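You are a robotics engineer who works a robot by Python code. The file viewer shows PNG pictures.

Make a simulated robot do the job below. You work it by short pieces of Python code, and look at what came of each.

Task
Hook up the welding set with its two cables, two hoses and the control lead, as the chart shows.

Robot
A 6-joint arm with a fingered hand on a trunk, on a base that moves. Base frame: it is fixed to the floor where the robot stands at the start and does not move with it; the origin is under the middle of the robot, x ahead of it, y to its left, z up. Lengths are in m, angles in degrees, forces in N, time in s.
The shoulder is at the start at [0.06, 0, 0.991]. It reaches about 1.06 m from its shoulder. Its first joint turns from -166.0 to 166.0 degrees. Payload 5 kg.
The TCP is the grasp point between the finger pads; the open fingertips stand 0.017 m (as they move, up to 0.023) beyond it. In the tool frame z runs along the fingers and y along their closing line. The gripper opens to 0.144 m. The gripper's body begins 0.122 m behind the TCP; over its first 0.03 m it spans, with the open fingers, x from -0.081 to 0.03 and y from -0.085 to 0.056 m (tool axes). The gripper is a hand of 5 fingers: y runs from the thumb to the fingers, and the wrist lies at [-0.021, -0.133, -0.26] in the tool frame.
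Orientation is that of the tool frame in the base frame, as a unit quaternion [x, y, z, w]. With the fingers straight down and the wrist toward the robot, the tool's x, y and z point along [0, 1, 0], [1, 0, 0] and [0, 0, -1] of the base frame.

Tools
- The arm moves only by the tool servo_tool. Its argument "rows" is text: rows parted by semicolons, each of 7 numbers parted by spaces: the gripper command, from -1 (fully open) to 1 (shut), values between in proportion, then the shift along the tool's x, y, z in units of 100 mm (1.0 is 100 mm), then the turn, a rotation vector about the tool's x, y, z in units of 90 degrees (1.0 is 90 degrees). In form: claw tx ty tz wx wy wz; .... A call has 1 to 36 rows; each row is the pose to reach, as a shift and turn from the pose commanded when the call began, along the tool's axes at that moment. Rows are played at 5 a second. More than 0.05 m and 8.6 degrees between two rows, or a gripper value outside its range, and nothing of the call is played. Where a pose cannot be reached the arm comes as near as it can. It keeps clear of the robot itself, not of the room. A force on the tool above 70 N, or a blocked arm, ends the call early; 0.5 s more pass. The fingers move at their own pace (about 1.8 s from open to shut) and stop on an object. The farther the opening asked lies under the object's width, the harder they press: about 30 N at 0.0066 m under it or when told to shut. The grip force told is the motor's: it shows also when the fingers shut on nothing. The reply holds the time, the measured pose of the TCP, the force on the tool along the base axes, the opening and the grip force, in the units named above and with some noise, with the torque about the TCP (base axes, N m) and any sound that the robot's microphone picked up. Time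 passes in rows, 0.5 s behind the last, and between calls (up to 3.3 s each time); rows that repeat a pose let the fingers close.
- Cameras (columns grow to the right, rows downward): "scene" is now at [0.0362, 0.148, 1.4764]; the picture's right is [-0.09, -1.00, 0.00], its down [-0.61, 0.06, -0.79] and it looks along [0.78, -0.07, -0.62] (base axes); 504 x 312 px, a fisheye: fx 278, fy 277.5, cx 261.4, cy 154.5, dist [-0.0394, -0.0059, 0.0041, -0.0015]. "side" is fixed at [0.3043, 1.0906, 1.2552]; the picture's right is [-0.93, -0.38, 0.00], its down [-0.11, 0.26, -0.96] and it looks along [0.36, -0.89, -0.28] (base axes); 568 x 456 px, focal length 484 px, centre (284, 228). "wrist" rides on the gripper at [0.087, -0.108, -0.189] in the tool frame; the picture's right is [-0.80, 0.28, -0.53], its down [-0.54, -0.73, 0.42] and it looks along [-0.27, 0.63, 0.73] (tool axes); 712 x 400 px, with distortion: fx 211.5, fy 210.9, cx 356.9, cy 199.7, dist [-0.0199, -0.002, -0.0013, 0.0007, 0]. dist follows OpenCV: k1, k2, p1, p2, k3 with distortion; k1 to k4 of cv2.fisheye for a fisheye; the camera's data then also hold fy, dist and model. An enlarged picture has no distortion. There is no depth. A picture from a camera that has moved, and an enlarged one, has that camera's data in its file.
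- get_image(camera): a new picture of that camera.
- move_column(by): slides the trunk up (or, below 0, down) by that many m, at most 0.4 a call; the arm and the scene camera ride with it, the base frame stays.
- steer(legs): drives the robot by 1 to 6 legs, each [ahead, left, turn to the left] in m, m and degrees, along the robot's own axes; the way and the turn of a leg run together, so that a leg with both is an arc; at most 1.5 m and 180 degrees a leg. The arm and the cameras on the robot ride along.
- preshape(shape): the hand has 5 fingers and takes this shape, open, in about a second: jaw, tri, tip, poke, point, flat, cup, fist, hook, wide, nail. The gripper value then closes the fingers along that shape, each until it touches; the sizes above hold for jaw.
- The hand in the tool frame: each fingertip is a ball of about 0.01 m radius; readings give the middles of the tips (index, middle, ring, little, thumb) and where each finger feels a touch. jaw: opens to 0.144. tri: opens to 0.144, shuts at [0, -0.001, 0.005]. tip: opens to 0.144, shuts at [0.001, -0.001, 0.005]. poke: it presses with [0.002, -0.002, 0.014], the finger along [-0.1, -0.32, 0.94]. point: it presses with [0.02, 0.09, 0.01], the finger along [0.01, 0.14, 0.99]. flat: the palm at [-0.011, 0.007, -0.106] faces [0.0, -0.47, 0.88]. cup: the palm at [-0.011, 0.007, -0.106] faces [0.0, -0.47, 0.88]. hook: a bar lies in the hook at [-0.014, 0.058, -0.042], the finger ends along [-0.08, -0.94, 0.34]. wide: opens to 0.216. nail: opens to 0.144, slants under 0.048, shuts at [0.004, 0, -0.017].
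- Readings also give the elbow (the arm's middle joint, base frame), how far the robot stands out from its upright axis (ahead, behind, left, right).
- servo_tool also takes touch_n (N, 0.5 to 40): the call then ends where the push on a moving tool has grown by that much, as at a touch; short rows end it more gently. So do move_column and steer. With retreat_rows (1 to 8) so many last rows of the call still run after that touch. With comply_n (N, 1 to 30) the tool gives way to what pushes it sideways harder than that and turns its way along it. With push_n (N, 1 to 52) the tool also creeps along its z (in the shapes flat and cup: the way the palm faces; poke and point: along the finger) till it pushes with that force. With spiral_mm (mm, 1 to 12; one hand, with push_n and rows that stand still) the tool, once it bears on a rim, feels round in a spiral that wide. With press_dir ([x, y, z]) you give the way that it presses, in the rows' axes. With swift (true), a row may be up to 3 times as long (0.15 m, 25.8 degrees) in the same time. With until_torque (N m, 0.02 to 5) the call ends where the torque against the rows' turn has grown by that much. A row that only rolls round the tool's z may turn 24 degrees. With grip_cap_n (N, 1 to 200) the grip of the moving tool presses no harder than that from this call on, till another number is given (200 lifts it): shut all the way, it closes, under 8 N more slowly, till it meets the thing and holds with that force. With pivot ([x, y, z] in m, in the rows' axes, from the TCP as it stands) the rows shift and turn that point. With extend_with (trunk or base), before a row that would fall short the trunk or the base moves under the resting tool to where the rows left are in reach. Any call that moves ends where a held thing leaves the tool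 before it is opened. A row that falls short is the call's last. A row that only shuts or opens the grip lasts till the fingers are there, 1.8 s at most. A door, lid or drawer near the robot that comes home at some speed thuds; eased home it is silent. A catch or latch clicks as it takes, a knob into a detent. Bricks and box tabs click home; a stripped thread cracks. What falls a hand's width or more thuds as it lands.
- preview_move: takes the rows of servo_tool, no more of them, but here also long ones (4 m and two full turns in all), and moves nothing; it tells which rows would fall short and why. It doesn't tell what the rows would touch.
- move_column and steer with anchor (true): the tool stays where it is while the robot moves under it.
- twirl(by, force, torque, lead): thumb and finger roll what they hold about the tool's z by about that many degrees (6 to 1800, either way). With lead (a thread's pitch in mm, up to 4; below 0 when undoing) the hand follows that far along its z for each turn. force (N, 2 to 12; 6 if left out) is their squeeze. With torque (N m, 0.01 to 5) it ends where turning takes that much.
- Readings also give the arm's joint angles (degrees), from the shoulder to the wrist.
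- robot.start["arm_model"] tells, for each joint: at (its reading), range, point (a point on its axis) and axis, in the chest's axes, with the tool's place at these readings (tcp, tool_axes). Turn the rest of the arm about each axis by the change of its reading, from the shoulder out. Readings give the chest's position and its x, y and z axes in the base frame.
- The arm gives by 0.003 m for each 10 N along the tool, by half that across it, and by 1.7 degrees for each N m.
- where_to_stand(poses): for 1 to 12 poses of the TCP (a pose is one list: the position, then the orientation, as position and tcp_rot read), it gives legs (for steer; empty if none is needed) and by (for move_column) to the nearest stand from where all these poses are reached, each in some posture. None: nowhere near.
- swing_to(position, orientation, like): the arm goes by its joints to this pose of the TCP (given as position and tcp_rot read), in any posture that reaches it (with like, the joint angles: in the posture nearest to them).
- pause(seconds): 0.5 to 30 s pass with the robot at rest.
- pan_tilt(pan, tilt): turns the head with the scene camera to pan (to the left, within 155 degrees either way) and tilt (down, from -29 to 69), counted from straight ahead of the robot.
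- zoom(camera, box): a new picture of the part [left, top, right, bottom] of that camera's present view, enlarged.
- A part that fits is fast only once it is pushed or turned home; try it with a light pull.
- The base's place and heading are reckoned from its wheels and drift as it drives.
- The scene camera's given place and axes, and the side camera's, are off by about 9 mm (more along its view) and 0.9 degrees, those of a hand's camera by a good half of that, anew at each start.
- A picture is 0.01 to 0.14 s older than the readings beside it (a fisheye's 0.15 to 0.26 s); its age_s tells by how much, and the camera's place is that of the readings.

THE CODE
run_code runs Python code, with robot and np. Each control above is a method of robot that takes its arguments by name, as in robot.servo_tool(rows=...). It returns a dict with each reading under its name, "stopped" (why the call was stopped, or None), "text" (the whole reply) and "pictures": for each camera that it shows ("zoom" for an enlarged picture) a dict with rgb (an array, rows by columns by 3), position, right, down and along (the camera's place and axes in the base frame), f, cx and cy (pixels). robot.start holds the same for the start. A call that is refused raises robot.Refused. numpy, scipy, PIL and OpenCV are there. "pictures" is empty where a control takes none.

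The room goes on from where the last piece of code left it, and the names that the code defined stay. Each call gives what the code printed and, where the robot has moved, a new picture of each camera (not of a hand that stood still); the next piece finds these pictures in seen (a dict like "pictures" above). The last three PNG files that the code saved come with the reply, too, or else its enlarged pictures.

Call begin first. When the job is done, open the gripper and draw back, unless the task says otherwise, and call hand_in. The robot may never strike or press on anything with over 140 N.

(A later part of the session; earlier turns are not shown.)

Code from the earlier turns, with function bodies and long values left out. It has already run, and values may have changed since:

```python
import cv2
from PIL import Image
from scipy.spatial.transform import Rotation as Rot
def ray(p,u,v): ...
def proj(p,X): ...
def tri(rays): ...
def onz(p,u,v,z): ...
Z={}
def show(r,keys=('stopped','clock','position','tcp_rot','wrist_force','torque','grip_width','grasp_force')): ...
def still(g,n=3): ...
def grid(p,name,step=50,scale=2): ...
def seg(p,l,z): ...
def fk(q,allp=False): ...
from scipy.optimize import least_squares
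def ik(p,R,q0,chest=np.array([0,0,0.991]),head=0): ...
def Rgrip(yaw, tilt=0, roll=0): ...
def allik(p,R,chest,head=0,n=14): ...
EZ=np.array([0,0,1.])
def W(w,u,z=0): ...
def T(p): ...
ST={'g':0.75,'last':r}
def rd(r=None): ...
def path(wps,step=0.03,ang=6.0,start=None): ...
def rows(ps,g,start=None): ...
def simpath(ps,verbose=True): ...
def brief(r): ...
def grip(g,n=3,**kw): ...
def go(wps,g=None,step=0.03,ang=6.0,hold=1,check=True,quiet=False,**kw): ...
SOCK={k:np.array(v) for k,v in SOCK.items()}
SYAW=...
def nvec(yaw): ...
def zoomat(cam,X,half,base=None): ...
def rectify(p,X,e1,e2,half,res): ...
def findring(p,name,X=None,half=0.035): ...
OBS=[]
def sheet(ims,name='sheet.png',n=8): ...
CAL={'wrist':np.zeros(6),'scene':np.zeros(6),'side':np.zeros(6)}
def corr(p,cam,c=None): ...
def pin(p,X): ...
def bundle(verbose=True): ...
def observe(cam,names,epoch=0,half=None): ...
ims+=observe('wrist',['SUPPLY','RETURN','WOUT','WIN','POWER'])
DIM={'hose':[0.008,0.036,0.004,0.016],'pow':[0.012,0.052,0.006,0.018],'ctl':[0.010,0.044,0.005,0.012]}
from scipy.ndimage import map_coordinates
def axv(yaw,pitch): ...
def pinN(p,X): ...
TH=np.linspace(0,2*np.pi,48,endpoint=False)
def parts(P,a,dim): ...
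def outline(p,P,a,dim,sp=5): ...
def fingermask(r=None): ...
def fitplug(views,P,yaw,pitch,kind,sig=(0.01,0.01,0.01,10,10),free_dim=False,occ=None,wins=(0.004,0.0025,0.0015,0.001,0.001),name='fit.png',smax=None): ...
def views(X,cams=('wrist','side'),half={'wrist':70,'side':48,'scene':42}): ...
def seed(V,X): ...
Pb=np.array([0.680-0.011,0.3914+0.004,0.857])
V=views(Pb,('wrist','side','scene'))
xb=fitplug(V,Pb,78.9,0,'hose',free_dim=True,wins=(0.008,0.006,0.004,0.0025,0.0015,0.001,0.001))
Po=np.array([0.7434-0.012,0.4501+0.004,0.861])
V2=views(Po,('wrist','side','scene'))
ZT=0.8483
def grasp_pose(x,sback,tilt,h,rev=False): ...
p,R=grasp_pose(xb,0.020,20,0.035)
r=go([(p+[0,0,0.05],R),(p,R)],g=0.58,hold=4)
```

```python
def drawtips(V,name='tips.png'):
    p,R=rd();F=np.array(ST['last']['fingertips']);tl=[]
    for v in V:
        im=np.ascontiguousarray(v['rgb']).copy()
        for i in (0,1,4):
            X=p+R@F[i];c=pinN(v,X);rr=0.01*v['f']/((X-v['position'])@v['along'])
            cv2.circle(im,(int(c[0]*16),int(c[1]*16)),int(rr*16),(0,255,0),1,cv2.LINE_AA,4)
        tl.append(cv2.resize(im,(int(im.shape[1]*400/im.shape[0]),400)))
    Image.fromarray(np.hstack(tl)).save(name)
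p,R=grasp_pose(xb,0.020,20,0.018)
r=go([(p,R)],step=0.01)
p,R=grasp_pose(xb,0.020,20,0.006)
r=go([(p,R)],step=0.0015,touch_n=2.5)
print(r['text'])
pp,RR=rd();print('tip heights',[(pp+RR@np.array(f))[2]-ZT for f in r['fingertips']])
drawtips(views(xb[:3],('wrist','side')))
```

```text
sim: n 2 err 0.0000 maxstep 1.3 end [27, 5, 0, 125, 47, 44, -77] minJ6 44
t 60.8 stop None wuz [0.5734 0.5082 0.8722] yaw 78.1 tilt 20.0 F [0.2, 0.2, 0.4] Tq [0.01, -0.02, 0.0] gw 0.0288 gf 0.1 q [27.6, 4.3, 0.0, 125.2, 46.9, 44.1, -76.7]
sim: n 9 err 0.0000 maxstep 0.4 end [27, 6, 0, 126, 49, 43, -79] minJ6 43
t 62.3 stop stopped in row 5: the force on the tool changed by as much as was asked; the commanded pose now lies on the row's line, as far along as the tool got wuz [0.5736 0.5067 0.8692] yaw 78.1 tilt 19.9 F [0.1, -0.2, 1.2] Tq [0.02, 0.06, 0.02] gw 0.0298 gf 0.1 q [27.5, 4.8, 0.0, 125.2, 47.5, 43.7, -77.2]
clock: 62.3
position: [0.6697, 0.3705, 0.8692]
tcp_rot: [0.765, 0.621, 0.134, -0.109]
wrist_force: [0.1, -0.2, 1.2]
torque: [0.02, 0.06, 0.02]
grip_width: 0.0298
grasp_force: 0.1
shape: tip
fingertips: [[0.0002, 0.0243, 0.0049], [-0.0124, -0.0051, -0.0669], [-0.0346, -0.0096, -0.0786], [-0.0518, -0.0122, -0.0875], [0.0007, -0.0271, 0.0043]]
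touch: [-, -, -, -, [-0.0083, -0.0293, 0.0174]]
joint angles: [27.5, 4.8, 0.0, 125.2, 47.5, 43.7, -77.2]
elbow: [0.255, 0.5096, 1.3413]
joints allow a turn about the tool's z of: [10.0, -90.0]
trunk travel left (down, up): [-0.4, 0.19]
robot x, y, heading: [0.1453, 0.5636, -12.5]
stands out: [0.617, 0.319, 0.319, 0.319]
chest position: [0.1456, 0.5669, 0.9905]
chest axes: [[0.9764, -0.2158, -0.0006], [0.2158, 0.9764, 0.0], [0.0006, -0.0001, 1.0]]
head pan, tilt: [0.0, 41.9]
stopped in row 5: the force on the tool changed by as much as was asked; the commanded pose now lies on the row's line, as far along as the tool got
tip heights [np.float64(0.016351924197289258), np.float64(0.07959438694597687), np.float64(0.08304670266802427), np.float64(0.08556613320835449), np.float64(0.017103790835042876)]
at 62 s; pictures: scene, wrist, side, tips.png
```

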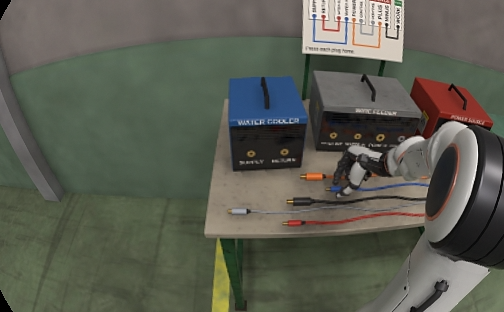

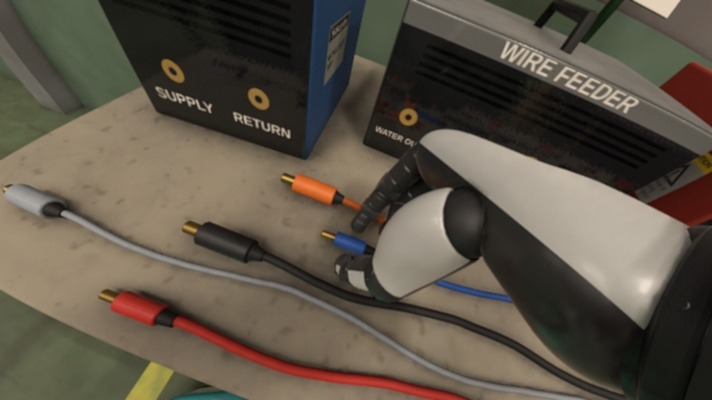

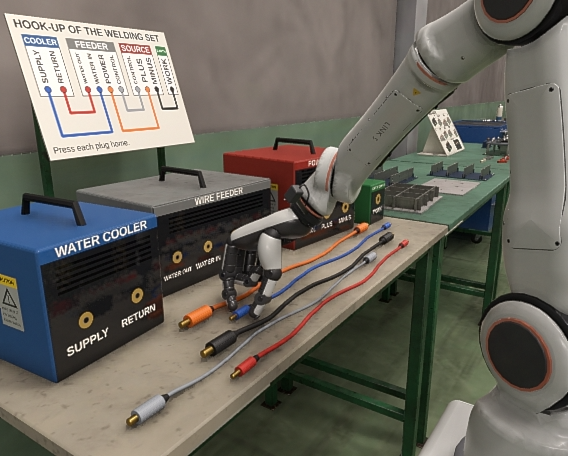

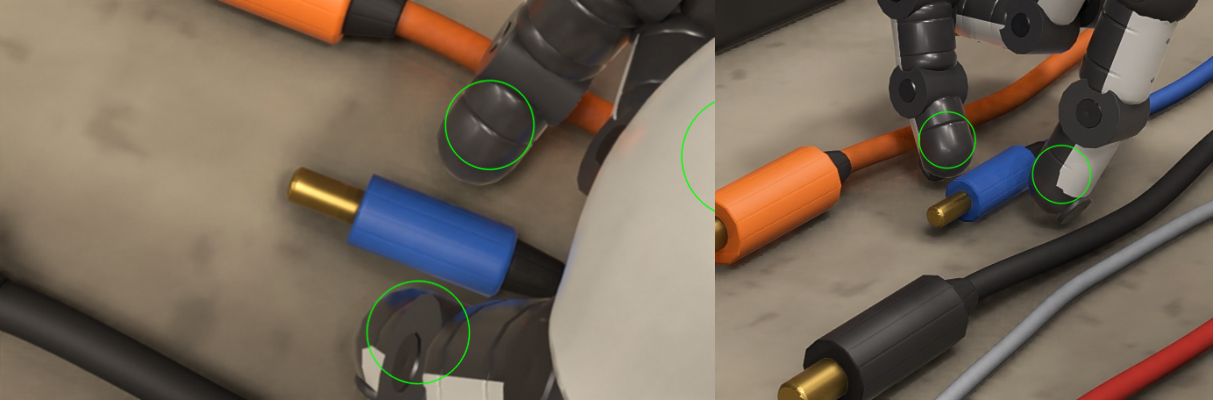

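```python
ZT=0.850
p,R=rd()
r=go([(p+[0,0,0.07],Rgrip(78.2,10))],quiet=True)
r=robot.preshape(shape='nail');rd(r)
r=grip(0.62,10)
print(r['fingertips'])
def grasp_pose(x,sback,tilt,h,rev=False):
    a=axv(x[3],0);C=x[:3]-a*sback;C=np.array([C[0],C[1],ZT+h])
    R=Rgrip(x[3],tilt) if not rev else Rgrip(x[3]+180,-tilt)
    off=np.array([0.0035,0,-0.017]) if ST['last']['shape']=='nail' else np.array([0,0,0.005])
    return C-R@off,R
p,R=grasp_pose(xb,0.020,10,0.021)
r=go([(p+[0,0,0.02],R),(p,R)],step=0.015)
p,R=grasp_pose(xb,0.020,10,0.006)
r=go([(p,R)],step=0.0015,touch_n=2.5)
print(r['fingertips'],r.get('touch'))
pp,RR=rd();print('tip heights',[(pp+RR@np.array(f))[2]-ZT for f in r['fingertips']])
drawtips(views(xb[:3],('wrist','side')))
```

```text
t 68.3 stop None wuz [0.5745 0.507  0.9384] yaw 78.2 tilt 10.1 F [0.04, -0.02, 0.07] Tq [0.01, 0.01, -0.02] gw 0.0262 gf 0.0 q [22.1, -4.9, 0.0, 122.4, 27.1, 42.0, -56.2]
[[0.0027, 0.0237, -0.016], [-0.0124, -0.0051, -0.0669], [-0.0346, -0.0096, -0.0786], [-0.0517, -0.0115, -0.0871], [0.0027, -0.0252, -0.0184]]
sim: n 7 err 0.0000 maxstep 3.0 end [22, 2, 0, 128, 45, 31, -70] minJ6 31
t 70.1 stop None wuz [0.5725 0.51   0.8529] yaw 78.2 tilt 10.1 F [0.1, -0.4, -0.4] Tq [0.07, -0.01, 0.04] gw 0.0265 gf 0.1 q [21.9, 2.2, 0.0, 128.4, 45.1, 31.1, -70.8]
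sim: n 10 err 0.0000 maxstep 0.5 end [22, 4, 0, 129, 49, 29, -74] minJ6 29
t 72.0 stop stopped in row 7: the force on the tool changed by as much as was asked; the commanded pose now lies on the row's line, as far along as the tool got wuz [0.5724 0.5085 0.8481] yaw 78.2 tilt 10.1 F [0.2, -0.1, 0.0] Tq [-0.04, -0.07, 0.0] gw 0.028 gf 0.0 q [22.0, 2.7, 0.0, 128.7, 47.1, 30.5, -72.7]
[[0.0027, 0.0237, -0.016], [-0.0124, -0.0051, -0.0669], [-0.0346, -0.0096, -0.0786], [-0.0517, -0.0115, -0.0871], [0.0027, -0.0252, -0.0184]] None
tip heights [np.float64(0.014364189120925408), np.float64(0.06176957784293069), np.float64(0.06937706179560044), np.float64(0.07473525611208975), np.float64(0.016646878410401467)]
at 72 s; pictures: scene, wrist, side, tips.png
```

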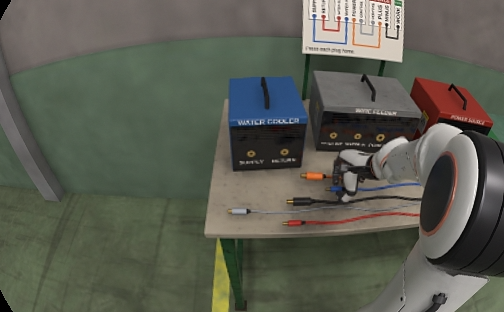

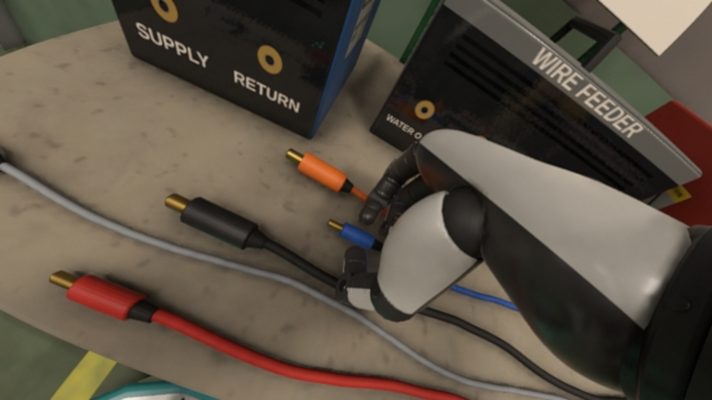

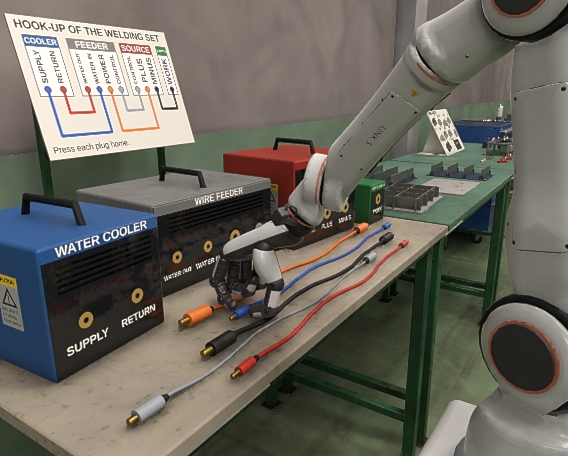

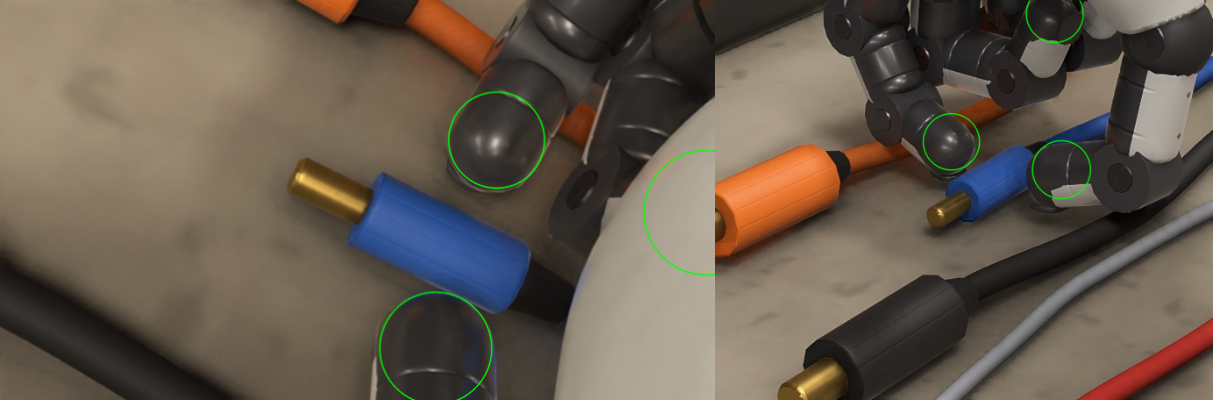

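```python
r=robot.servo_tool(rows=still(0.62,6),push_n=3);brief(r);print(r['fingertips'],r.get('touch'))
r=robot.servo_tool(rows=still(1,8),push_n=3,grip_cap_n=5);ST['g']=1;brief(r);print(r['fingertips'],r.get('touch'))
print(r['text'])
drawtips(views(xb[:3],('wrist','side')))
```

```text
t 73.6 stop None wuz [0.5729 0.5079 0.8466] yaw 78.3 tilt 10.1 F [0.07, -0.07, 2.1] Tq [-0.06, -0.12, -0.03] gw 0.0277 gf 0.0 q [22.0, 2.8, 0.0, 128.8, 47.7, 30.3, -73.2]
[[0.0027, 0.0237, -0.016], [-0.0124, -0.0051, -0.0669], [-0.0346, -0.0096, -0.0786], [-0.0517, -0.0115, -0.0871], [0.0027, -0.0252, -0.0184]] None
t 76.4 stop None wuz [0.5737 0.5074 0.848 ] yaw 78.3 tilt 10.1 F [0.74, -1.05, 2.81] Tq [-0.01, -0.17, -0.01] gw 0.0085 gf 4.8 q [22.1, 2.8, 0.0, 128.7, 47.5, 30.4, -73.1]
[[0.0049, 0.0127, -0.0159], [-0.0121, -0.0039, -0.0809], [-0.0345, -0.0065, -0.0908], [-0.0518, -0.0086, -0.098], [0.0026, -0.0181, -0.0187]] [[0.0039, 0.0056, -0.0131], None, None, None, [0.0028, -0.0095, -0.0143]]
clock: 76.4
position: [0.6699, 0.3712, 0.848]
tcp_rot: [0.773, 0.629, 0.07, -0.054]
wrist_force: [1.1, -0.7, 3.9]
mean force: [0.74, -1.05, 2.81]
torque: [-0.01, -0.17, -0.01]
grip_width: 0.0085
grasp_force: 4.8
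shape: nail
fingertips: [[0.0049, 0.0127, -0.0159], [-0.0121, -0.0039, -0.0809], [-0.0345, -0.0065, -0.0908], [-0.0518, -0.0086, -0.098], [0.0026, -0.0181, -0.0187]]
touch: [[0.0039, 0.0056, -0.0131], -, -, -, [0.0028, -0.0095, -0.0143]]
joint angles: [22.1, 2.8, 0.0, 128.7, 47.5, 30.4, -73.1]
elbow: [0.2504, 0.5238, 1.3426]
joints allow a turn about the tool's z of: [0.0, -100.0]
trunk travel left (down, up): [-0.4, 0.19]
robot x, y, heading: [0.1453, 0.5636, -12.5]
stands out: [0.629, 0.319, 0.319, 0.319]
chest position: [0.1456, 0.567, 0.9905]
chest axes: [[0.9764, -0.2158, -0.0006], [0.2158, 0.9764, 0.0], [0.0006, -0.0001, 1.0]]
head pan, tilt: [0.0, 41.9]
at 76 s; pictures: scene, wrist, side, tips.png
```

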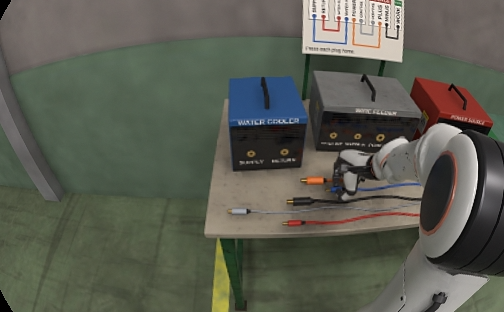

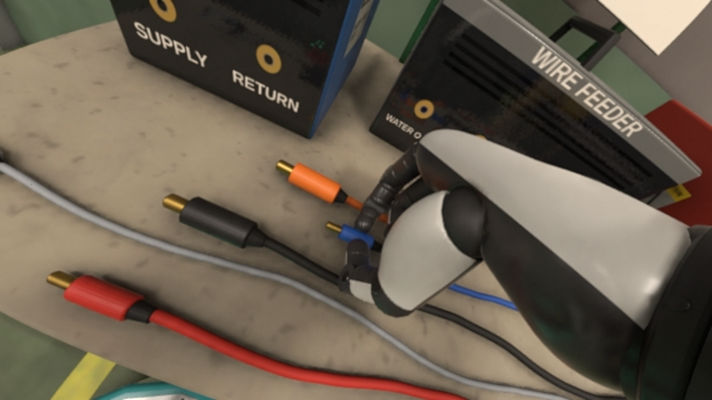

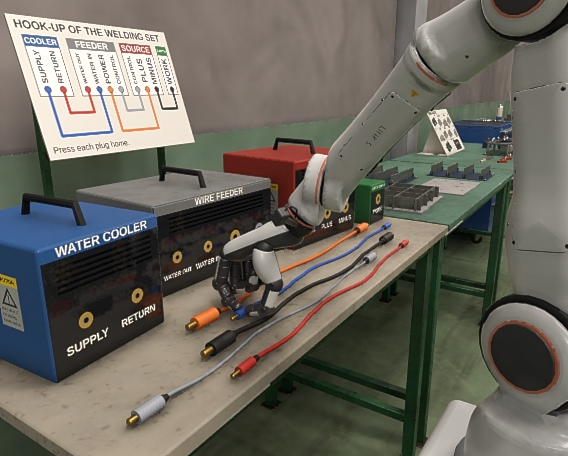

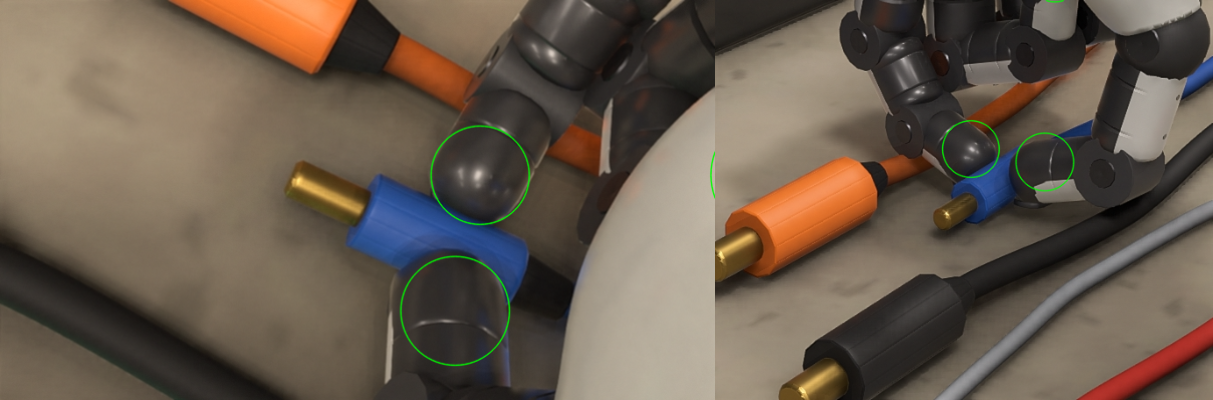

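```python
p,R=rd()
r=go([(p+[0,0,0.02],R)],step=0.006,hold=2);print(r['fingertips'],r.get('touch'))
def tipc():
    p,R=rd();F=np.array(ST['last']['fingertips']);return p+R@((F[0]+F[4])/2)
V=views(tipc(),('wrist','side'));drawtips(V,'a.png')
r=grip(1,6,grip_cap_n=20);print(r['fingertips'],r.get('touch'))
V=views(tipc(),('wrist','side'));drawtips(V,'b.png')
```

```text
sim: n 4 err 0.0000 maxstep 1.6 end [22, 1, 0, 128, 42, 33, -68] minJ6 30
t 77.7 stop None wuz [0.5733 0.508  0.8662] yaw 78.3 tilt 10.1 F [-0.54, 0.12, -0.22] Tq [-0.01, 0.03, -0.03] gw 0.0079 gf 4.7 q [22.0, 0.9, 0.0, 127.7, 41.8, 32.6, -67.9]
[[0.0049, 0.0127, -0.0159], [-0.0121, -0.0039, -0.0809], [-0.0345, -0.0065, -0.0908], [-0.0518, -0.0086, -0.098], [0.0026, -0.0181, -0.0187]] [[0.0044, 0.0051, -0.0124], None, None, None, [0.003, -0.0094, -0.0135]]
t 79.0 stop None wuz [0.5733 0.508  0.8661] yaw 78.3 tilt 10.1 F [0.08, -0.07, -0.5] Tq [0.01, -0.01, -0.01] gw 0.0058 gf 19.7 q [22.0, 0.9, 0.0, 127.6, 41.8, 32.6, -67.9]
[[0.0044, 0.0124, -0.016], [-0.0126, -0.0029, -0.0829], [-0.0363, -0.0058, -0.0924], [-0.0527, -0.0076, -0.0992], [0.0033, -0.0169, -0.018]] [[0.0026, 0.0045, -0.0132], None, None, None, [0.0017, -0.0088, -0.0125]]
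at 79 s; pictures: scene, wrist, side, a.png, b.png
```

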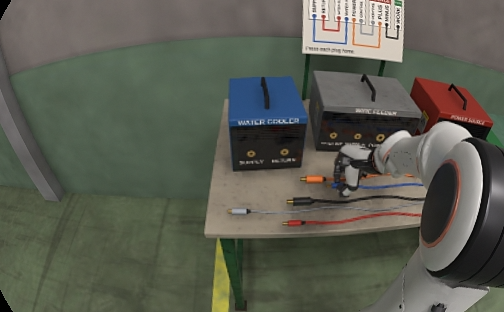

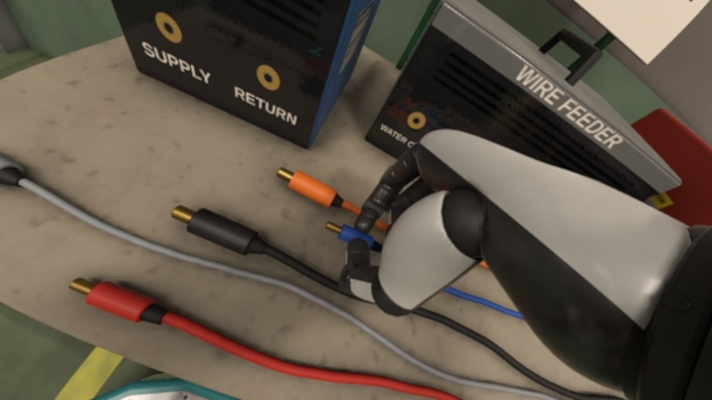

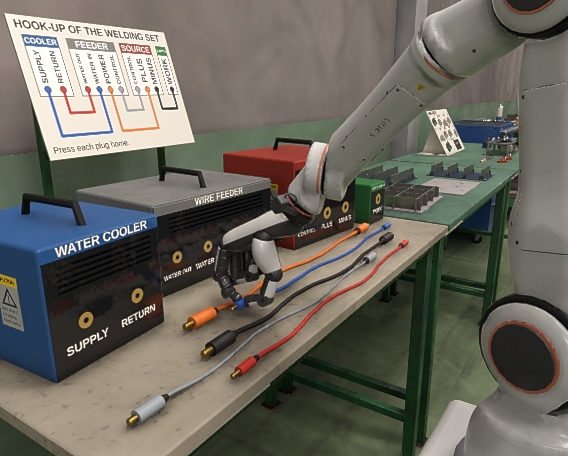

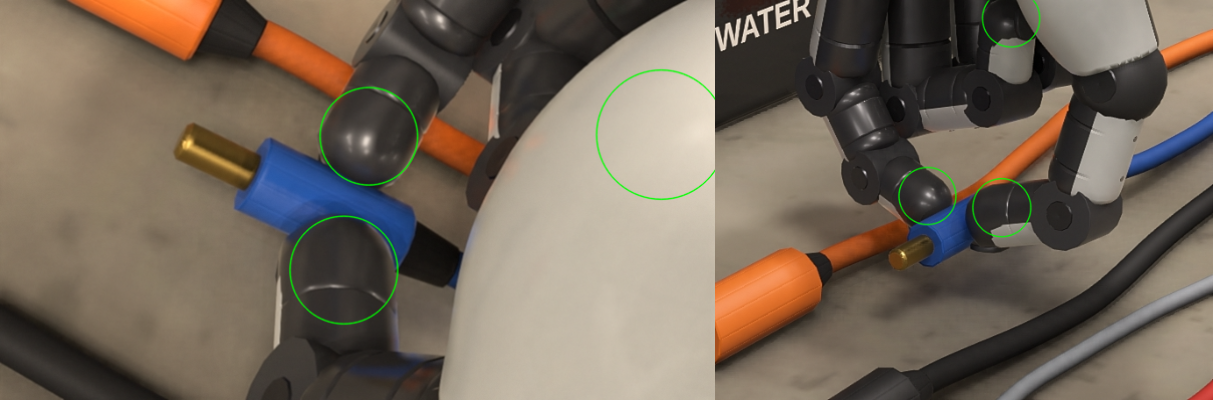

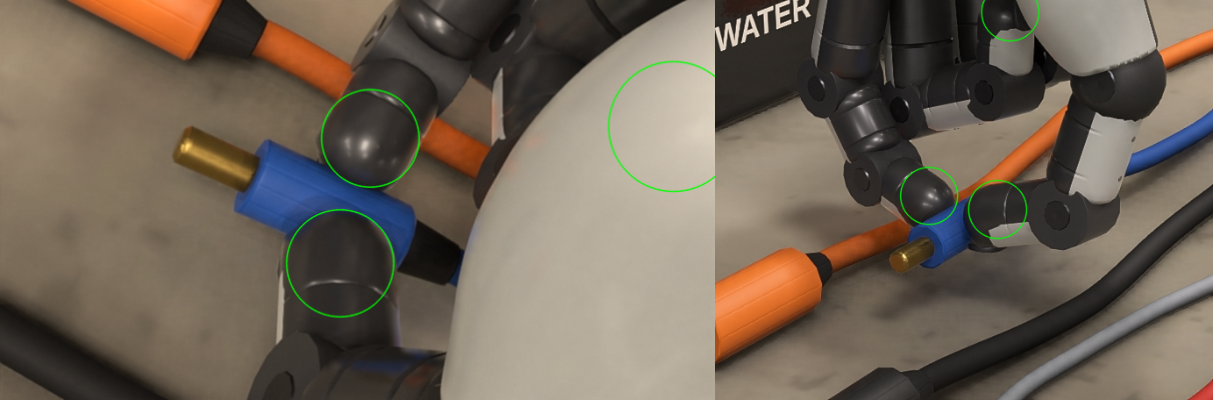

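```python
HELD={}
def toolx(x):
    p,R=rd();return R.T@(x[:3]-p),R.T@axv(x[3],x[4])
def heldpose():
    p,R=rd();P=p+R@HELD['P'];a=R@HELD['a'];return P,a
def ang(a): return np.degrees(np.arctan2(a[1],a[0])),np.degrees(np.arcsin(a[2]))
def fitheld(cams=('wrist','side'),sig=(0.004,0.004,0.004,8,8),wins=(0.003,0.002,0.0015,0.001,0.001),update=True,name='fit.png'):
    P,a=heldpose();V=views(P,cams,{'wrist':60,'side':48,'scene':42})
    x=fitplug(V,P,*ang(a),HELD['kind'],sig=sig,occ=fingermask(),wins=wins,name=name)
    Pt,at=toolx(x);print(' in tool',Pt*1000,at,'change mm',(Pt-HELD['P'])*1000,'deg %.1f'%np.degrees(np.arccos(min(1,at@HELD['a']))))
    if update: HELD['P'],HELD['a']=Pt,at
    return x
HELD.update(kind='hose',P=np.array([0.0235,-0.002,-0.008]),a=np.array([np.cos(np.radians(10)),0,np.sin(np.radians(10))]))
x=fitheld()
p,R=rd()
r=go([(W(0.57,0.53,0.92),R),(W(0.56,0.70,0.94),R)],step=0.015)
x=fitheld(name='fit2.png')
```

```text
fit wuz [0.5695 0.5292 0.8758] yaw 77.7 pitch -3.5 dim  n [83, 30] inl 0.88
 in tool [22.5565 -3.5176 -5.7871] [0.9719 0.0106 0.2353] change mm [-0.9435 -1.5176  2.2129] deg 3.7
sim: n 16 err 0.0000 maxstep 4.9 end [-8, -11, 0, 129, 1, 29, -4] minJ6 29
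t 82.8 stop None wuz [0.5606 0.7002 0.941 ] yaw 78.3 tilt 10.0 F [-0.3, 0.3, -1.9] Tq [0.0, -0.03, 0.0] gw 0.0057 gf 19.6 q [-7.7, -11.3, 0.0, 128.5, 1.5, 29.0, -3.8]
fit wuz [0.5573 0.7227 0.9487] yaw 80.7 pitch 1.8 dim  n [85, 47] inl 0.86
 in tool [23.4645 -3.0055 -3.7088] [ 0.9887 -0.0428  0.1435] change mm [0.9081 0.5121 2.0782] deg 6.2
at 83 s; pictures: scene, wrist, side, fit.png, fit2.png
```

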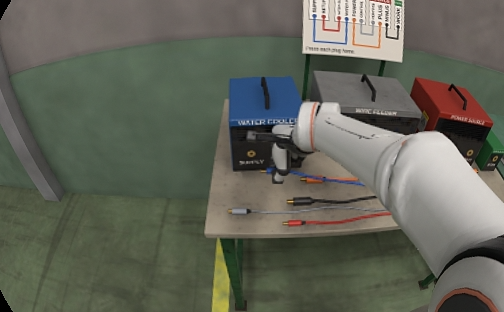

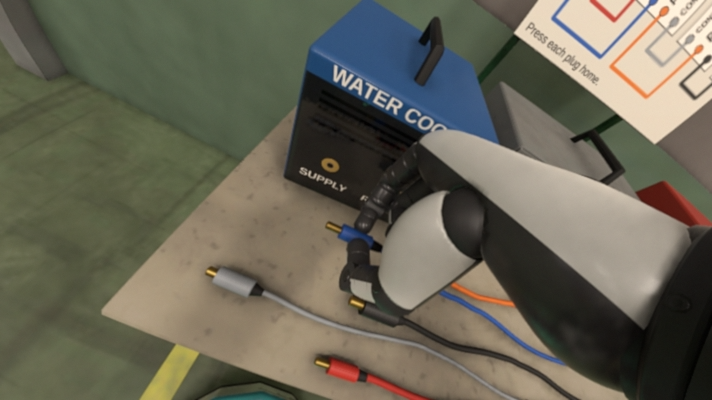

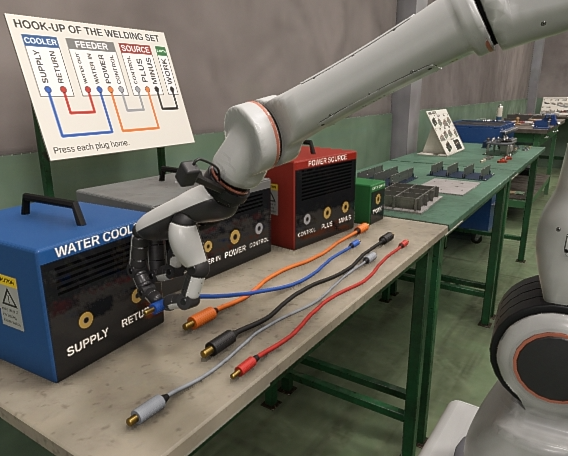

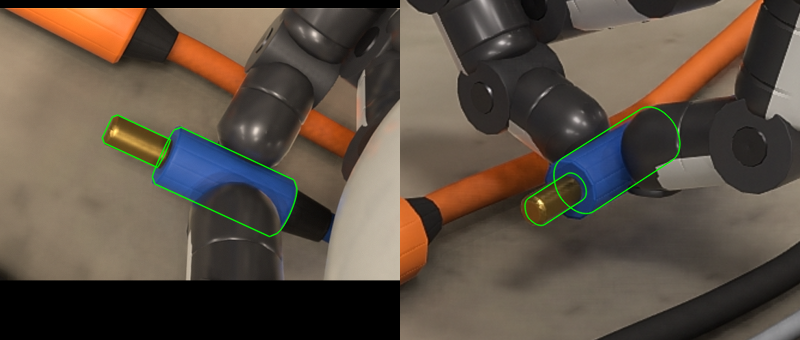

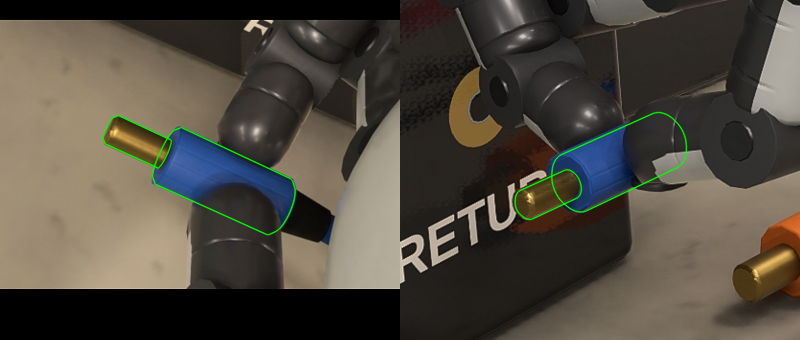

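```python
def bundle(verbose=True):
    names=list(SOCK);S0=np.array([SOCK[k] for k in names])
    def res(x):
        S=x[:30].reshape(10,3);C={'wrist':x[30:36],'scene':x[36:42],'side':x[42:48]};R=[]
        for o in OBS:
            p=corr(o['p'],o['cam'],C[o['cam']]);X=S[names.index(o['name'])]
            R+=list((pin(p,X)-o['uv'])/p['f']*((X-p['position'])@p['along'])/({'wrist':0.0006,'side':0.0003,'scene':0.001}[o['cam']]))
        for c,k in (('wrist',.6),('scene',1),('side',1.5)):
            R+=list(C[c][:3]/(0.012*k))+list(C[c][3:]/(0.007*k))
        R+=list((S-S0).ravel()/0.05)
        R+=list((S[:,2]-0.9247)/0.0005)
        return np.array(R)
    x0=np.r_[S0.ravel(),CAL['wrist'],CAL['scene'],CAL['side']]
    o=least_squares(res,x0,loss='soft_l1',f_scale=2.0)
    for i,k in enumerate(names):SOCK[k]=o.x[3*i:3*i+3]
    CAL['wrist'],CAL['scene'],CAL['side']=o.x[30:36],o.x[36:42],o.x[42:48]
    if verbose:
        for i,k in enumerate(names):print(k,T(SOCK[k]))
        print({k:(np.round(np.degrees(v[:3]),2),np.round(v[3:]*1000,1)) for k,v in CAL.items()})
        rr=o.fun[:2*len(OBS)].reshape(-1,2)
        for c in CAL:
            e=np.array([np.linalg.norm(rr[i]) for i,ob in enumerate(OBS) if ob['cam']==c]);print(c,len(e),np.round(e.mean(),2),np.round(e.max(),2))
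ims=observe('wrist',['SUPPLY'])
bundle()
HELD['P']=HELD['P']+[0,0,-0.002]
p,R=rd()
r=go([(W(0.545,0.83,0.94),R),(W(0.545,0.82,0.94),Rgrip(45,10)),(W(0.555,0.765,0.925),Rgrip(-7,10))],step=0.015,ang=4)
x=fitheld()
```

```text
SUPPLY [0.6539 0.7669 0.9249]
RETURN [0.6631 0.6675 0.9248]
WOUT [0.7494 0.4992 0.9243]
WIN [0.7471 0.413  0.9244]
POWER [0.7446 0.327  0.9245]
FCTRL [0.7423 0.241  0.9245]
SCTRL [0.6918 0.1029 0.9248]
PLUS [0.6826 0.0151 0.9246]
MINUS [ 0.6732 -0.0719  0.925 ]
WORK [ 0.6451 -0.2219  0.9247]
{'wrist': (array([-0.38, -0.1 ,  0.24]), array([1.4, 4.7, 4.8])), 'scene': (array([-0.14,  0.4 , -0.5 ]), array([-0.6,  2.3, -6.8])), 'side': (array([ 0.43, -0.05, -0.08]), array([7. , 7.1, 0.9]))}
wrist 38 0.97 2.3
scene 5 0.27 0.31
side 9 0.35 0.75
sim: n 32 err 0.0000 maxstep 8.4 end [-38, 13, 0, 104, -65, 96, 109] minJ6 28
t 90.0 stop None wuz [0.5538 0.7656 0.9228] yaw -7.1 tilt 10.2 F [0.0, 0.0, 0.0] Tq [-0.01, 0.01, 0.03] gw 0.0057 gf 20.2 q [-37.6, 12.9, 0.0, 104.0, -65.4, 95.8, 108.7]
fit wuz [0.5754 0.7698 0.933 ] yaw -4.6 pitch -0.6 dim  n [80, 13] inl 0.99
 in tool [23.3533 -2.1161 -6.1836] [ 0.9813 -0.044   0.1876] change mm [-0.1113  0.8895 -0.4748] deg 2.6
at 90 s; pictures: scene, wrist, side, fit.png
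```

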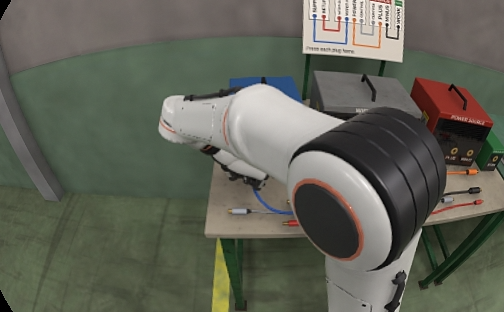

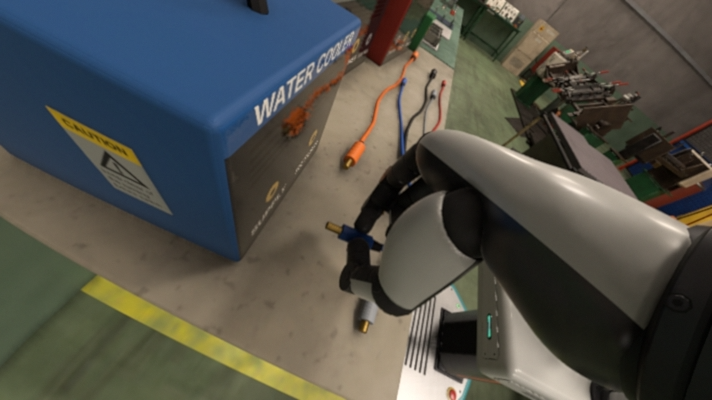

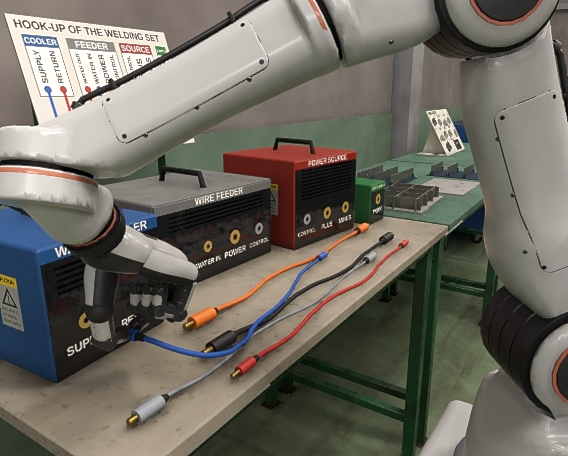

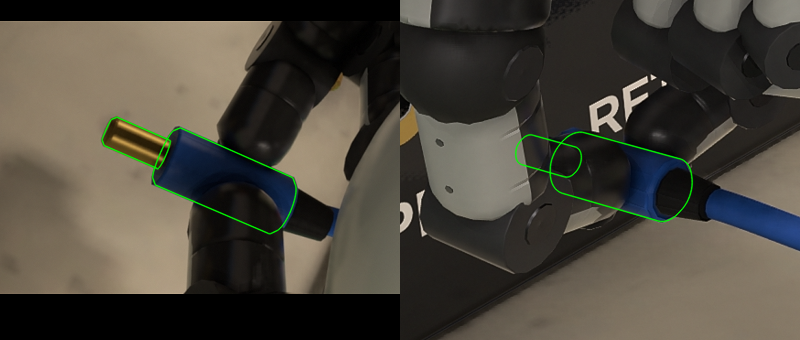

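```python
def align_pose(name,gap,off=np.zeros(3)):
    p,R=rd();n=nvec(SYAW[name]);a=R@HELD['a']
    v=np.cross(a,n);R1=Rot.from_rotvec(v/max(1e-9,np.linalg.norm(v))*np.arctan2(np.linalg.norm(v),a@n)).as_matrix()@R
    # keep the closing line level
    y=R1[:,1];yp=y-n*(y@n);e=np.cross(n,EZ)*np.sign(np.cross(n,EZ)@yp)
    R1=Rot.from_rotvec(n*np.arctan2(np.cross(yp,e)@n,yp@e)).as_matrix()@R1
    tip=HELD['P']+HELD['a']*DIM[HELD['kind']][3]
    return SOCK[name]+off-n*gap-R1@tip,R1
def sockerr(name):
    P,a=heldpose();n=nvec(SYAW[name]);d=P+a*DIM[HELD['kind']][3]-SOCK[name]
    return np.array([d@n,d@np.cross(EZ,n),d[2]])*1000
def lookins(name,cams=('wrist','side'),fn='ins.png'):
    P,a=heldpose();V=views(SOCK[name]-nvec(SYAW[name])*0.02,cams,{'wrist':60,'side':48,'scene':42});tl=[]
    n=nvec(SYAW[name]);e1=np.cross(n,EZ);dim=DIM[HELD['kind']]
    for v in V:
        c=pinN(v,SOCK[name]-n*0.018);sc=v['f']/((SOCK[name]-v['position'])@v['along']);k=250/(0.048*sc)
        A=np.array([[k,0,250-k*c[0]],[0,k,200-k*c[1]]]);im=cv2.warpAffine(np.ascontiguousarray(v['rgb']),A,(500,400),flags=cv2.INTER_CUBIC)
        im=(255*(im/255.)**0.7).astype(np.uint8)
        _,polys=outline(v,P,a,dim)
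        ring=pinN(v,SOCK[name]+(2*dim[2]+0.0044)*(np.cos(TH)[:,None]*e1+np.sin(TH)[:,None]*EZ))
        for pl,col in ((polys[0],(0,255,0)),(polys[1],(0,255,0)),(ring,(255,0,255))): cv2.polylines(im,[((pl@A[:,:2].T+A[:,2])*16).astype(np.int32)],True,col,1,cv2.LINE_AA,4)
        tl.append(im)
    Image.fromarray(np.hstack(tl)).save(fn);print('tip vs socket (in,left,up) mm',sockerr(name));return V
p,R=align_pose('SUPPLY',0.025);r=go([(p,R)],step=0.01,hold=2)
x=fitheld(name=None)
ims=observe('wrist',['SUPPLY']);sheet(ims)
p,R=align_pose('SUPPLY',0.008);r=go([(p,R)],step=0.005,hold=2,touch_n=4)
V=lookins('SUPPLY')
```

```text
sim: n 4 err 0.0000 maxstep 1.5 end [-35, 18, 0, 98, -66, 95, 109] minJ6 95
t 91.3 stop None wuz [0.5923 0.7589 0.9154] yaw -9.4 tilt 10.6 F [0.7, -0.34, -0.44] Tq [-0.03, -0.03, 0.02] gw 0.0057 gf 20.1 q [-34.7, 18.2, 0.0, 98.2, -66.0, 95.7, 108.5]
fit wuz [0.6147 0.7638 0.9248] yaw -6.9 pitch -0.1 dim  n [83, 11] inl 0.99
 in tool [23.9947 -3.641  -5.0822] [ 0.9815 -0.0446  0.1863] change mm [ 0.6414 -1.5249  1.1015] deg 0.1
sim: n 4 err 0.0000 maxstep 0.7 end [-34, 20, 0, 96, -66, 96, 108] minJ6 96
t 92.7 stop None wuz [0.6091 0.7607 0.9158] yaw -9.8 tilt 10.5 F [0.3, -0.36, -0.56] Tq [0.0, -0.02, 0.03] gw 0.0057 gf 20.2 q [-33.5, 20.2, 0.0, 95.2, -65.4, 95.7, 107.2]
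tip vs socket (in,left,up) mm [-6.905   0.5073  0.1839]
at 93 s; pictures: scene, wrist, side, sheet.png, ins.png
```

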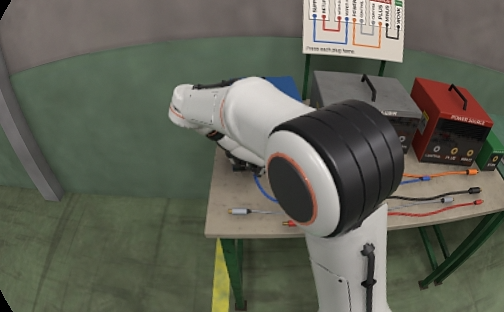

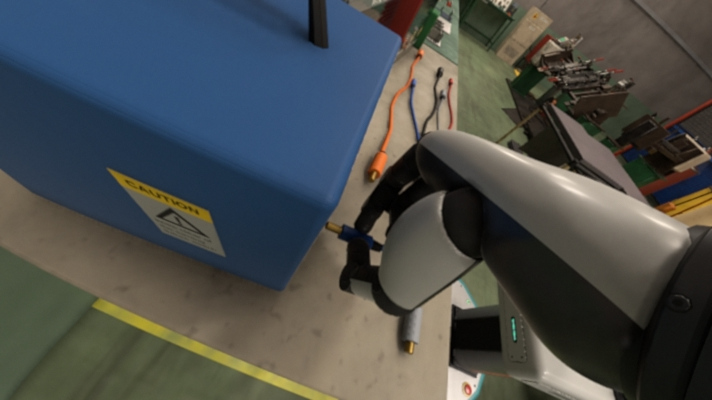

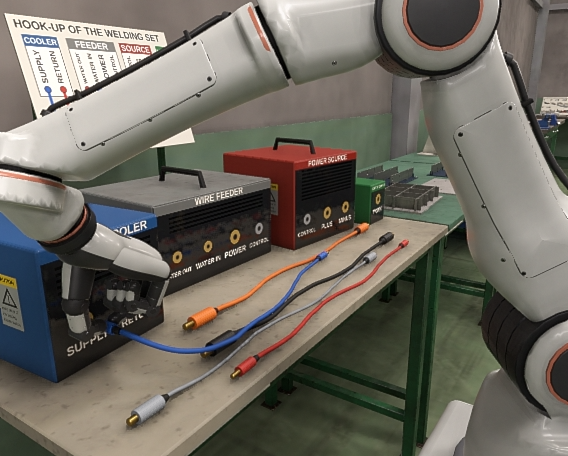

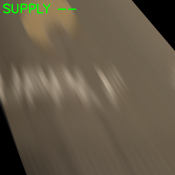

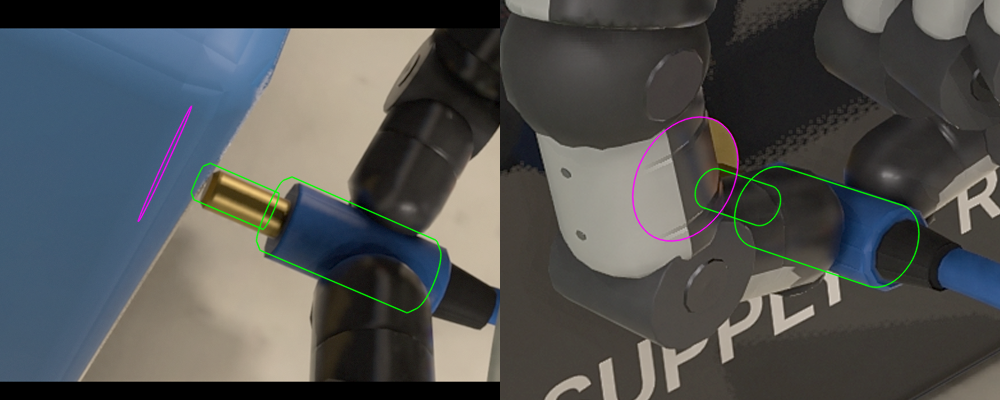

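```python
L=[]
for i in range(10):
    q=robot.get_image(camera='wrist');w=q['pictures']['wrist']
    L.append(np.r_[q.get('position',[np.nan]*3),w['position'],w['along']])
print(q.keys(),q.get('clock'));print(np.array(L))
for i in range(4):
    q=robot.pause(seconds=0.5);print(q['position'],q['tcp_rot'],q['clock'],robot.get_image(camera='wrist')['pictures']['wrist']['position'])
# camera in tool frame over all stored views
D=np.array([np.r_[o['pose'][1].T@(o['p']['position']-o['pose'][0]),o['pose'][1].T@o['p']['along'],o['pose'][1].T@o['p']['right']] for o in OBS if o['cam']=='wrist'])
print(D.mean(0),D.std(0))
```

```text
dict_keys(['stopped', 'text', 'taken', 'pictures']) None
[[    nan     nan     nan  0.8282  0.7072  1.1172 -0.233  -0.5899 -0.7731]
 [    nan     nan     nan  0.8282  0.7072  1.1172 -0.233  -0.5899 -0.7731]
 [    nan     nan     nan  0.8282  0.7072  1.1172 -0.233  -0.5899 -0.7731]
 [    nan     nan     nan  0.8282  0.7072  1.1172 -0.233  -0.5899 -0.7731]
 [    nan     nan     nan  0.8282  0.7072  1.1172 -0.233  -0.5899 -0.7731]
 [    nan     nan     nan  0.8282  0.7072  1.1172 -0.233  -0.5899 -0.7731]
 [    nan     nan     nan  0.8282  0.7072  1.1172 -0.233  -0.5899 -0.7731]
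 [    nan     nan     nan  0.8282  0.7072  1.1172 -0.233  -0.5899 -0.7731]
 [    nan     nan     nan  0.8282  0.7072  1.1172 -0.233  -0.5899 -0.7731]
 [    nan     nan     nan  0.8282  0.7072  1.1172 -0.233  -0.5899 -0.7731]]
[0.7593, 0.6108, 0.9158] [0.992, -0.085, 0.092, 0.005] 93.2 [0.828  0.7073 1.1172]
[0.7592, 0.6108, 0.9158] [0.992, -0.085, 0.092, 0.005] 93.7 [0.828  0.7073 1.1172]
[0.7592, 0.6108, 0.9158] [0.992, -0.085, 0.092, 0.005] 94.2 [0.828  0.7073 1.1172]
[0.7593, 0.6108, 0.9158] [0.992, -0.085, 0.092, 0.005] 94.8 [0.828  0.7073 1.1172]
[ 0.0881 -0.107  -0.1881 -0.2676  0.6271  0.7315 -0.7963  0.2836 -0.5343] [0.0006 0.0008 0.0008 0.0017 0.0011 0.001  0.0012 0.0017 0.0015]
at 95 s; pictures: scene, wrist, side
```

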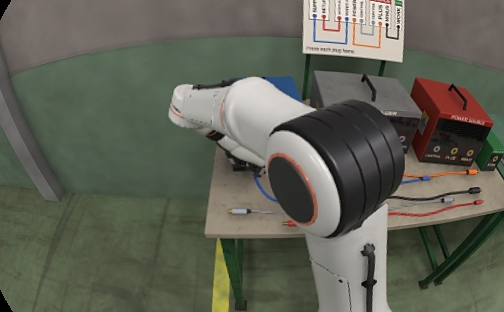

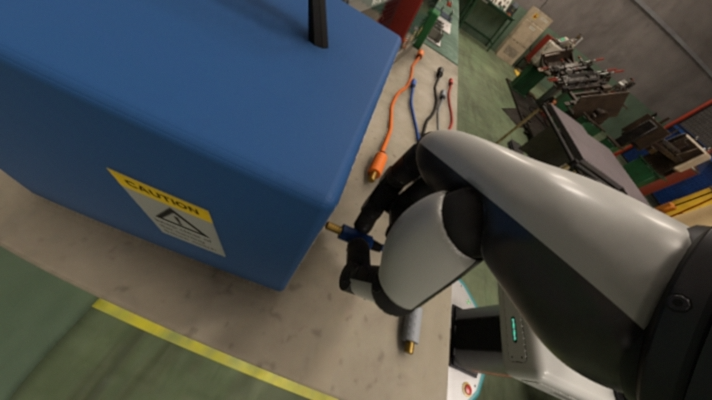

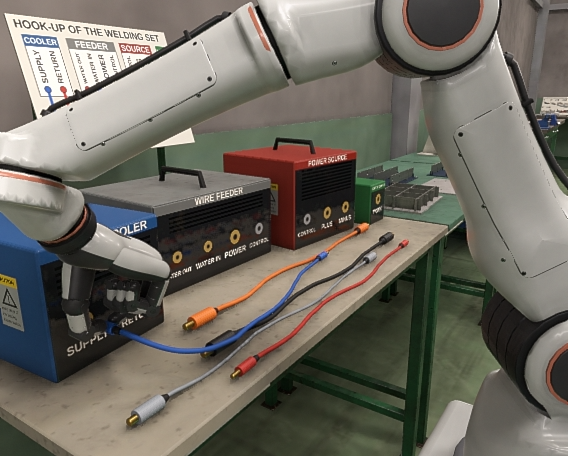

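```python
def Mof(p):
    M=np.stack([p['right'],p['down'],p['along']],1);u_,_,v_=np.linalg.svd(M);return u_@v_
WO=[o for o in OBS if o['cam']=='wrist']
CT_p=np.mean([o['pose'][1].T@(o['p']['position']-o['pose'][0]) for o in WO],0)
CT_R=Rot.from_matrix([o['pose'][1].T@Mof(o['p']) for o in WO]).mean().as_matrix()
def blend(p,pose,k):
    p2=pose[0]+pose[1]@CT_p;M2=pose[1]@CT_R;M=Mof(p)
    q=dict(p);q['position']=p['position']*(1-k)+p2*k
    q['right'],q['down'],q['along']=(M@Rot.from_rotvec(k*Rot.from_matrix(M.T@M2).as_rotvec()).as_matrix()).T
    return q
import copy
sv=(copy.deepcopy(SOCK),copy.deepcopy(CAL),[o['p'] for o in WO])
for k in (0,0.5,1):
    for o,p0 in zip(WO,sv[2]): o['p']=blend(p0,o['pose'],k)
    bundle(False)
    e=[np.linalg.norm(np.cross(SOCK[o['name']]-ray(corr(o['p'],'wrist'),*o['uv'])[0],ray(corr(o['p'],'wrist'),*o['uv'])[1])) for o in WO]
    print(k,np.mean(e)*1000,np.median(e)*1000,T(SOCK['SUPPLY']),CAL['wrist'])
for o,p0 in zip(WO,sv[2]): o['p']=p0
SOCK.update(sv[0]);CAL.update(sv[1])
```

```text
0 0.5486969194537784 0.5649173877875935 [0.6539 0.7669 0.9249] [-0.0067 -0.0017  0.0043  0.0014  0.0047  0.0048]
0.5 0.48639168346541234 0.44002686083958176 [0.6543 0.7665 0.9253] [-0.0082 -0.0004  0.004   0.0013  0.0039  0.0048]
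1 0.7081824653832494 0.6395661673937602 [0.6547 0.7659 0.9258] [-0.0092  0.0012  0.0039  0.0011  0.0033  0.0049]
at 95 s; pictures: none, as the robot has not moved
```

```python
for o in WO: o['p']=blend(o['p'],o['pose'],0.45)
bundle(False)
def rd(r=None):
    if r is not None:
        ST['last']=r
        p,R=np.array(r['position'],float),Rot.from_quat(r['tcp_rot']).as_matrix()
        w=r['pictures'].get('wrist') or robot.get_image(camera='wrist')['pictures']['wrist']
        R2=Mof(w)@CT_R.T;R=R@Rot.from_rotvec(0.5*Rot.from_matrix(R.T@R2).as_rotvec()).as_matrix()
        p2=w['position']-R@CT_p
        ST['pose']=((p+p2)/2,R)
    return ST['pose'][0].copy(),ST['pose'][1].copy()
def wristfix(p): return blend(p,rd(),1.0)
def views(X,cams=('wrist','side'),half={'wrist':70,'side':48,'scene':42}):
    V=[]
    for c in cams:
        base=corr(robot.get_image(camera=c)['pictures'][c],c);z=zoomat(c,X,half[c],base)
        V.append(corr(wristfix(z) if c=='wrist' else z,c))
    return V
r=robot.pause(seconds=0.5);rd(r)
x=fitheld(name=None,sig=(0.002,0.002,0.002,2,2))
print(sockerr('SUPPLY'))
p,R=align_pose('SUPPLY',0.004);r=go([(p,R)],step=0.005,hold=2,touch_n=4);print(sockerr('SUPPLY'))
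p,R=align_pose('SUPPLY',-0.008);r=go([(p,R)],step=0.001,hold=2,touch_n=5);print(sockerr('SUPPLY'))
print(r['text'])
V=lookins('SUPPLY')
```

```text
fit wuz [0.6297 0.7649 0.9257] yaw -7.3 pitch -0.0 dim  n [80, 12] inl 0.95
 in tool [22.5842 -2.7854 -6.0355] [ 0.9819 -0.0439  0.184 ] change mm [-1.4105  0.8556 -0.9534] deg 0.1
[-9.1308  0.6578  0.4273]
sim: n 2 err 0.0000 maxstep 0.7 end [-34, 21, 0, 94, -66, 96, 107] minJ6 96
t 96.2 stop None wuz [0.614  0.7613 0.9137] yaw -9.8 tilt 10.4 F [-0.14, -0.01, -0.04] Tq [0.03, -0.02, 0.03] gw 0.0058 gf 19.6 q [-33.5, 21.2, 0.0, 94.2, -66.1, 96.2, 106.8]
[-3.8725  0.308  -1.657 ]
sim: n 13 err 0.0000 maxstep 0.4 end [-33, 23, 0, 92, -66, 96, 106] minJ6 96
t 98.5 stop stopped in row 9: the force on the tool changed by as much as was asked; the commanded pose now lies on the row's line, as far along as the tool got wuz [0.6183 0.7619 0.9154] yaw -9.7 tilt 10.9 F [-2.0, 0.5, -0.3] Tq [0.0, -0.02, 0.01] gw 0.0057 gf 20.2 q [-33.2, 21.2, 0.0, 93.9, -65.8, 95.5, 107.1]
[0.3695 0.606  0.4295]
clock: 98.5
position: [0.7689, 0.6089, 0.9151]
tcp_rot: [0.992, -0.084, 0.095, 0.005]
wrist_force: [-2.0, 0.5, -0.3]
torque: [0.0, -0.02, 0.01]
grip_width: 0.0057
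grasp_force: 20.2
shape: nail
fingertips: [[0.0044, 0.0124, -0.016], [-0.0126, -0.0029, -0.0829], [-0.0363, -0.0058, -0.0924], [-0.0527, -0.0076, -0.0992], [0.0034, -0.0165, -0.0181]]
touch: [[0.0031, 0.0041, -0.012], -, -, -, [0.001, -0.0078, -0.0105]]
joint angles: [-33.2, 21.2, 0.0, 93.9, -65.8, 95.5, 107.1]
elbow: [0.3584, 0.6119, 1.3091]
joints allow a turn about the tool's z of: [110.0, -90.0]
trunk travel left (down, up): [-0.4, 0.19]
robot x, y, heading: [0.1453, 0.5636, -12.5]
stands out: [0.657, 0.319, 0.367, 0.319]
chest position: [0.1461, 0.5693, 0.9916]
chest axes: [[0.9764, -0.2159, -0.0008], [0.2159, 0.9764, -0.0011], [0.0011, 0.0009, 1.0]]
head pan, tilt: [0.0, 41.9]
stopped in row 9: the force on the tool changed by as much as was asked; the commanded pose now lies on the row's line, as far along as the tool got
tip vs socket (in,left,up) mm [0.3695 0.606  0.4295]
at 99 s; pictures: scene, wrist, side, ins.png
```

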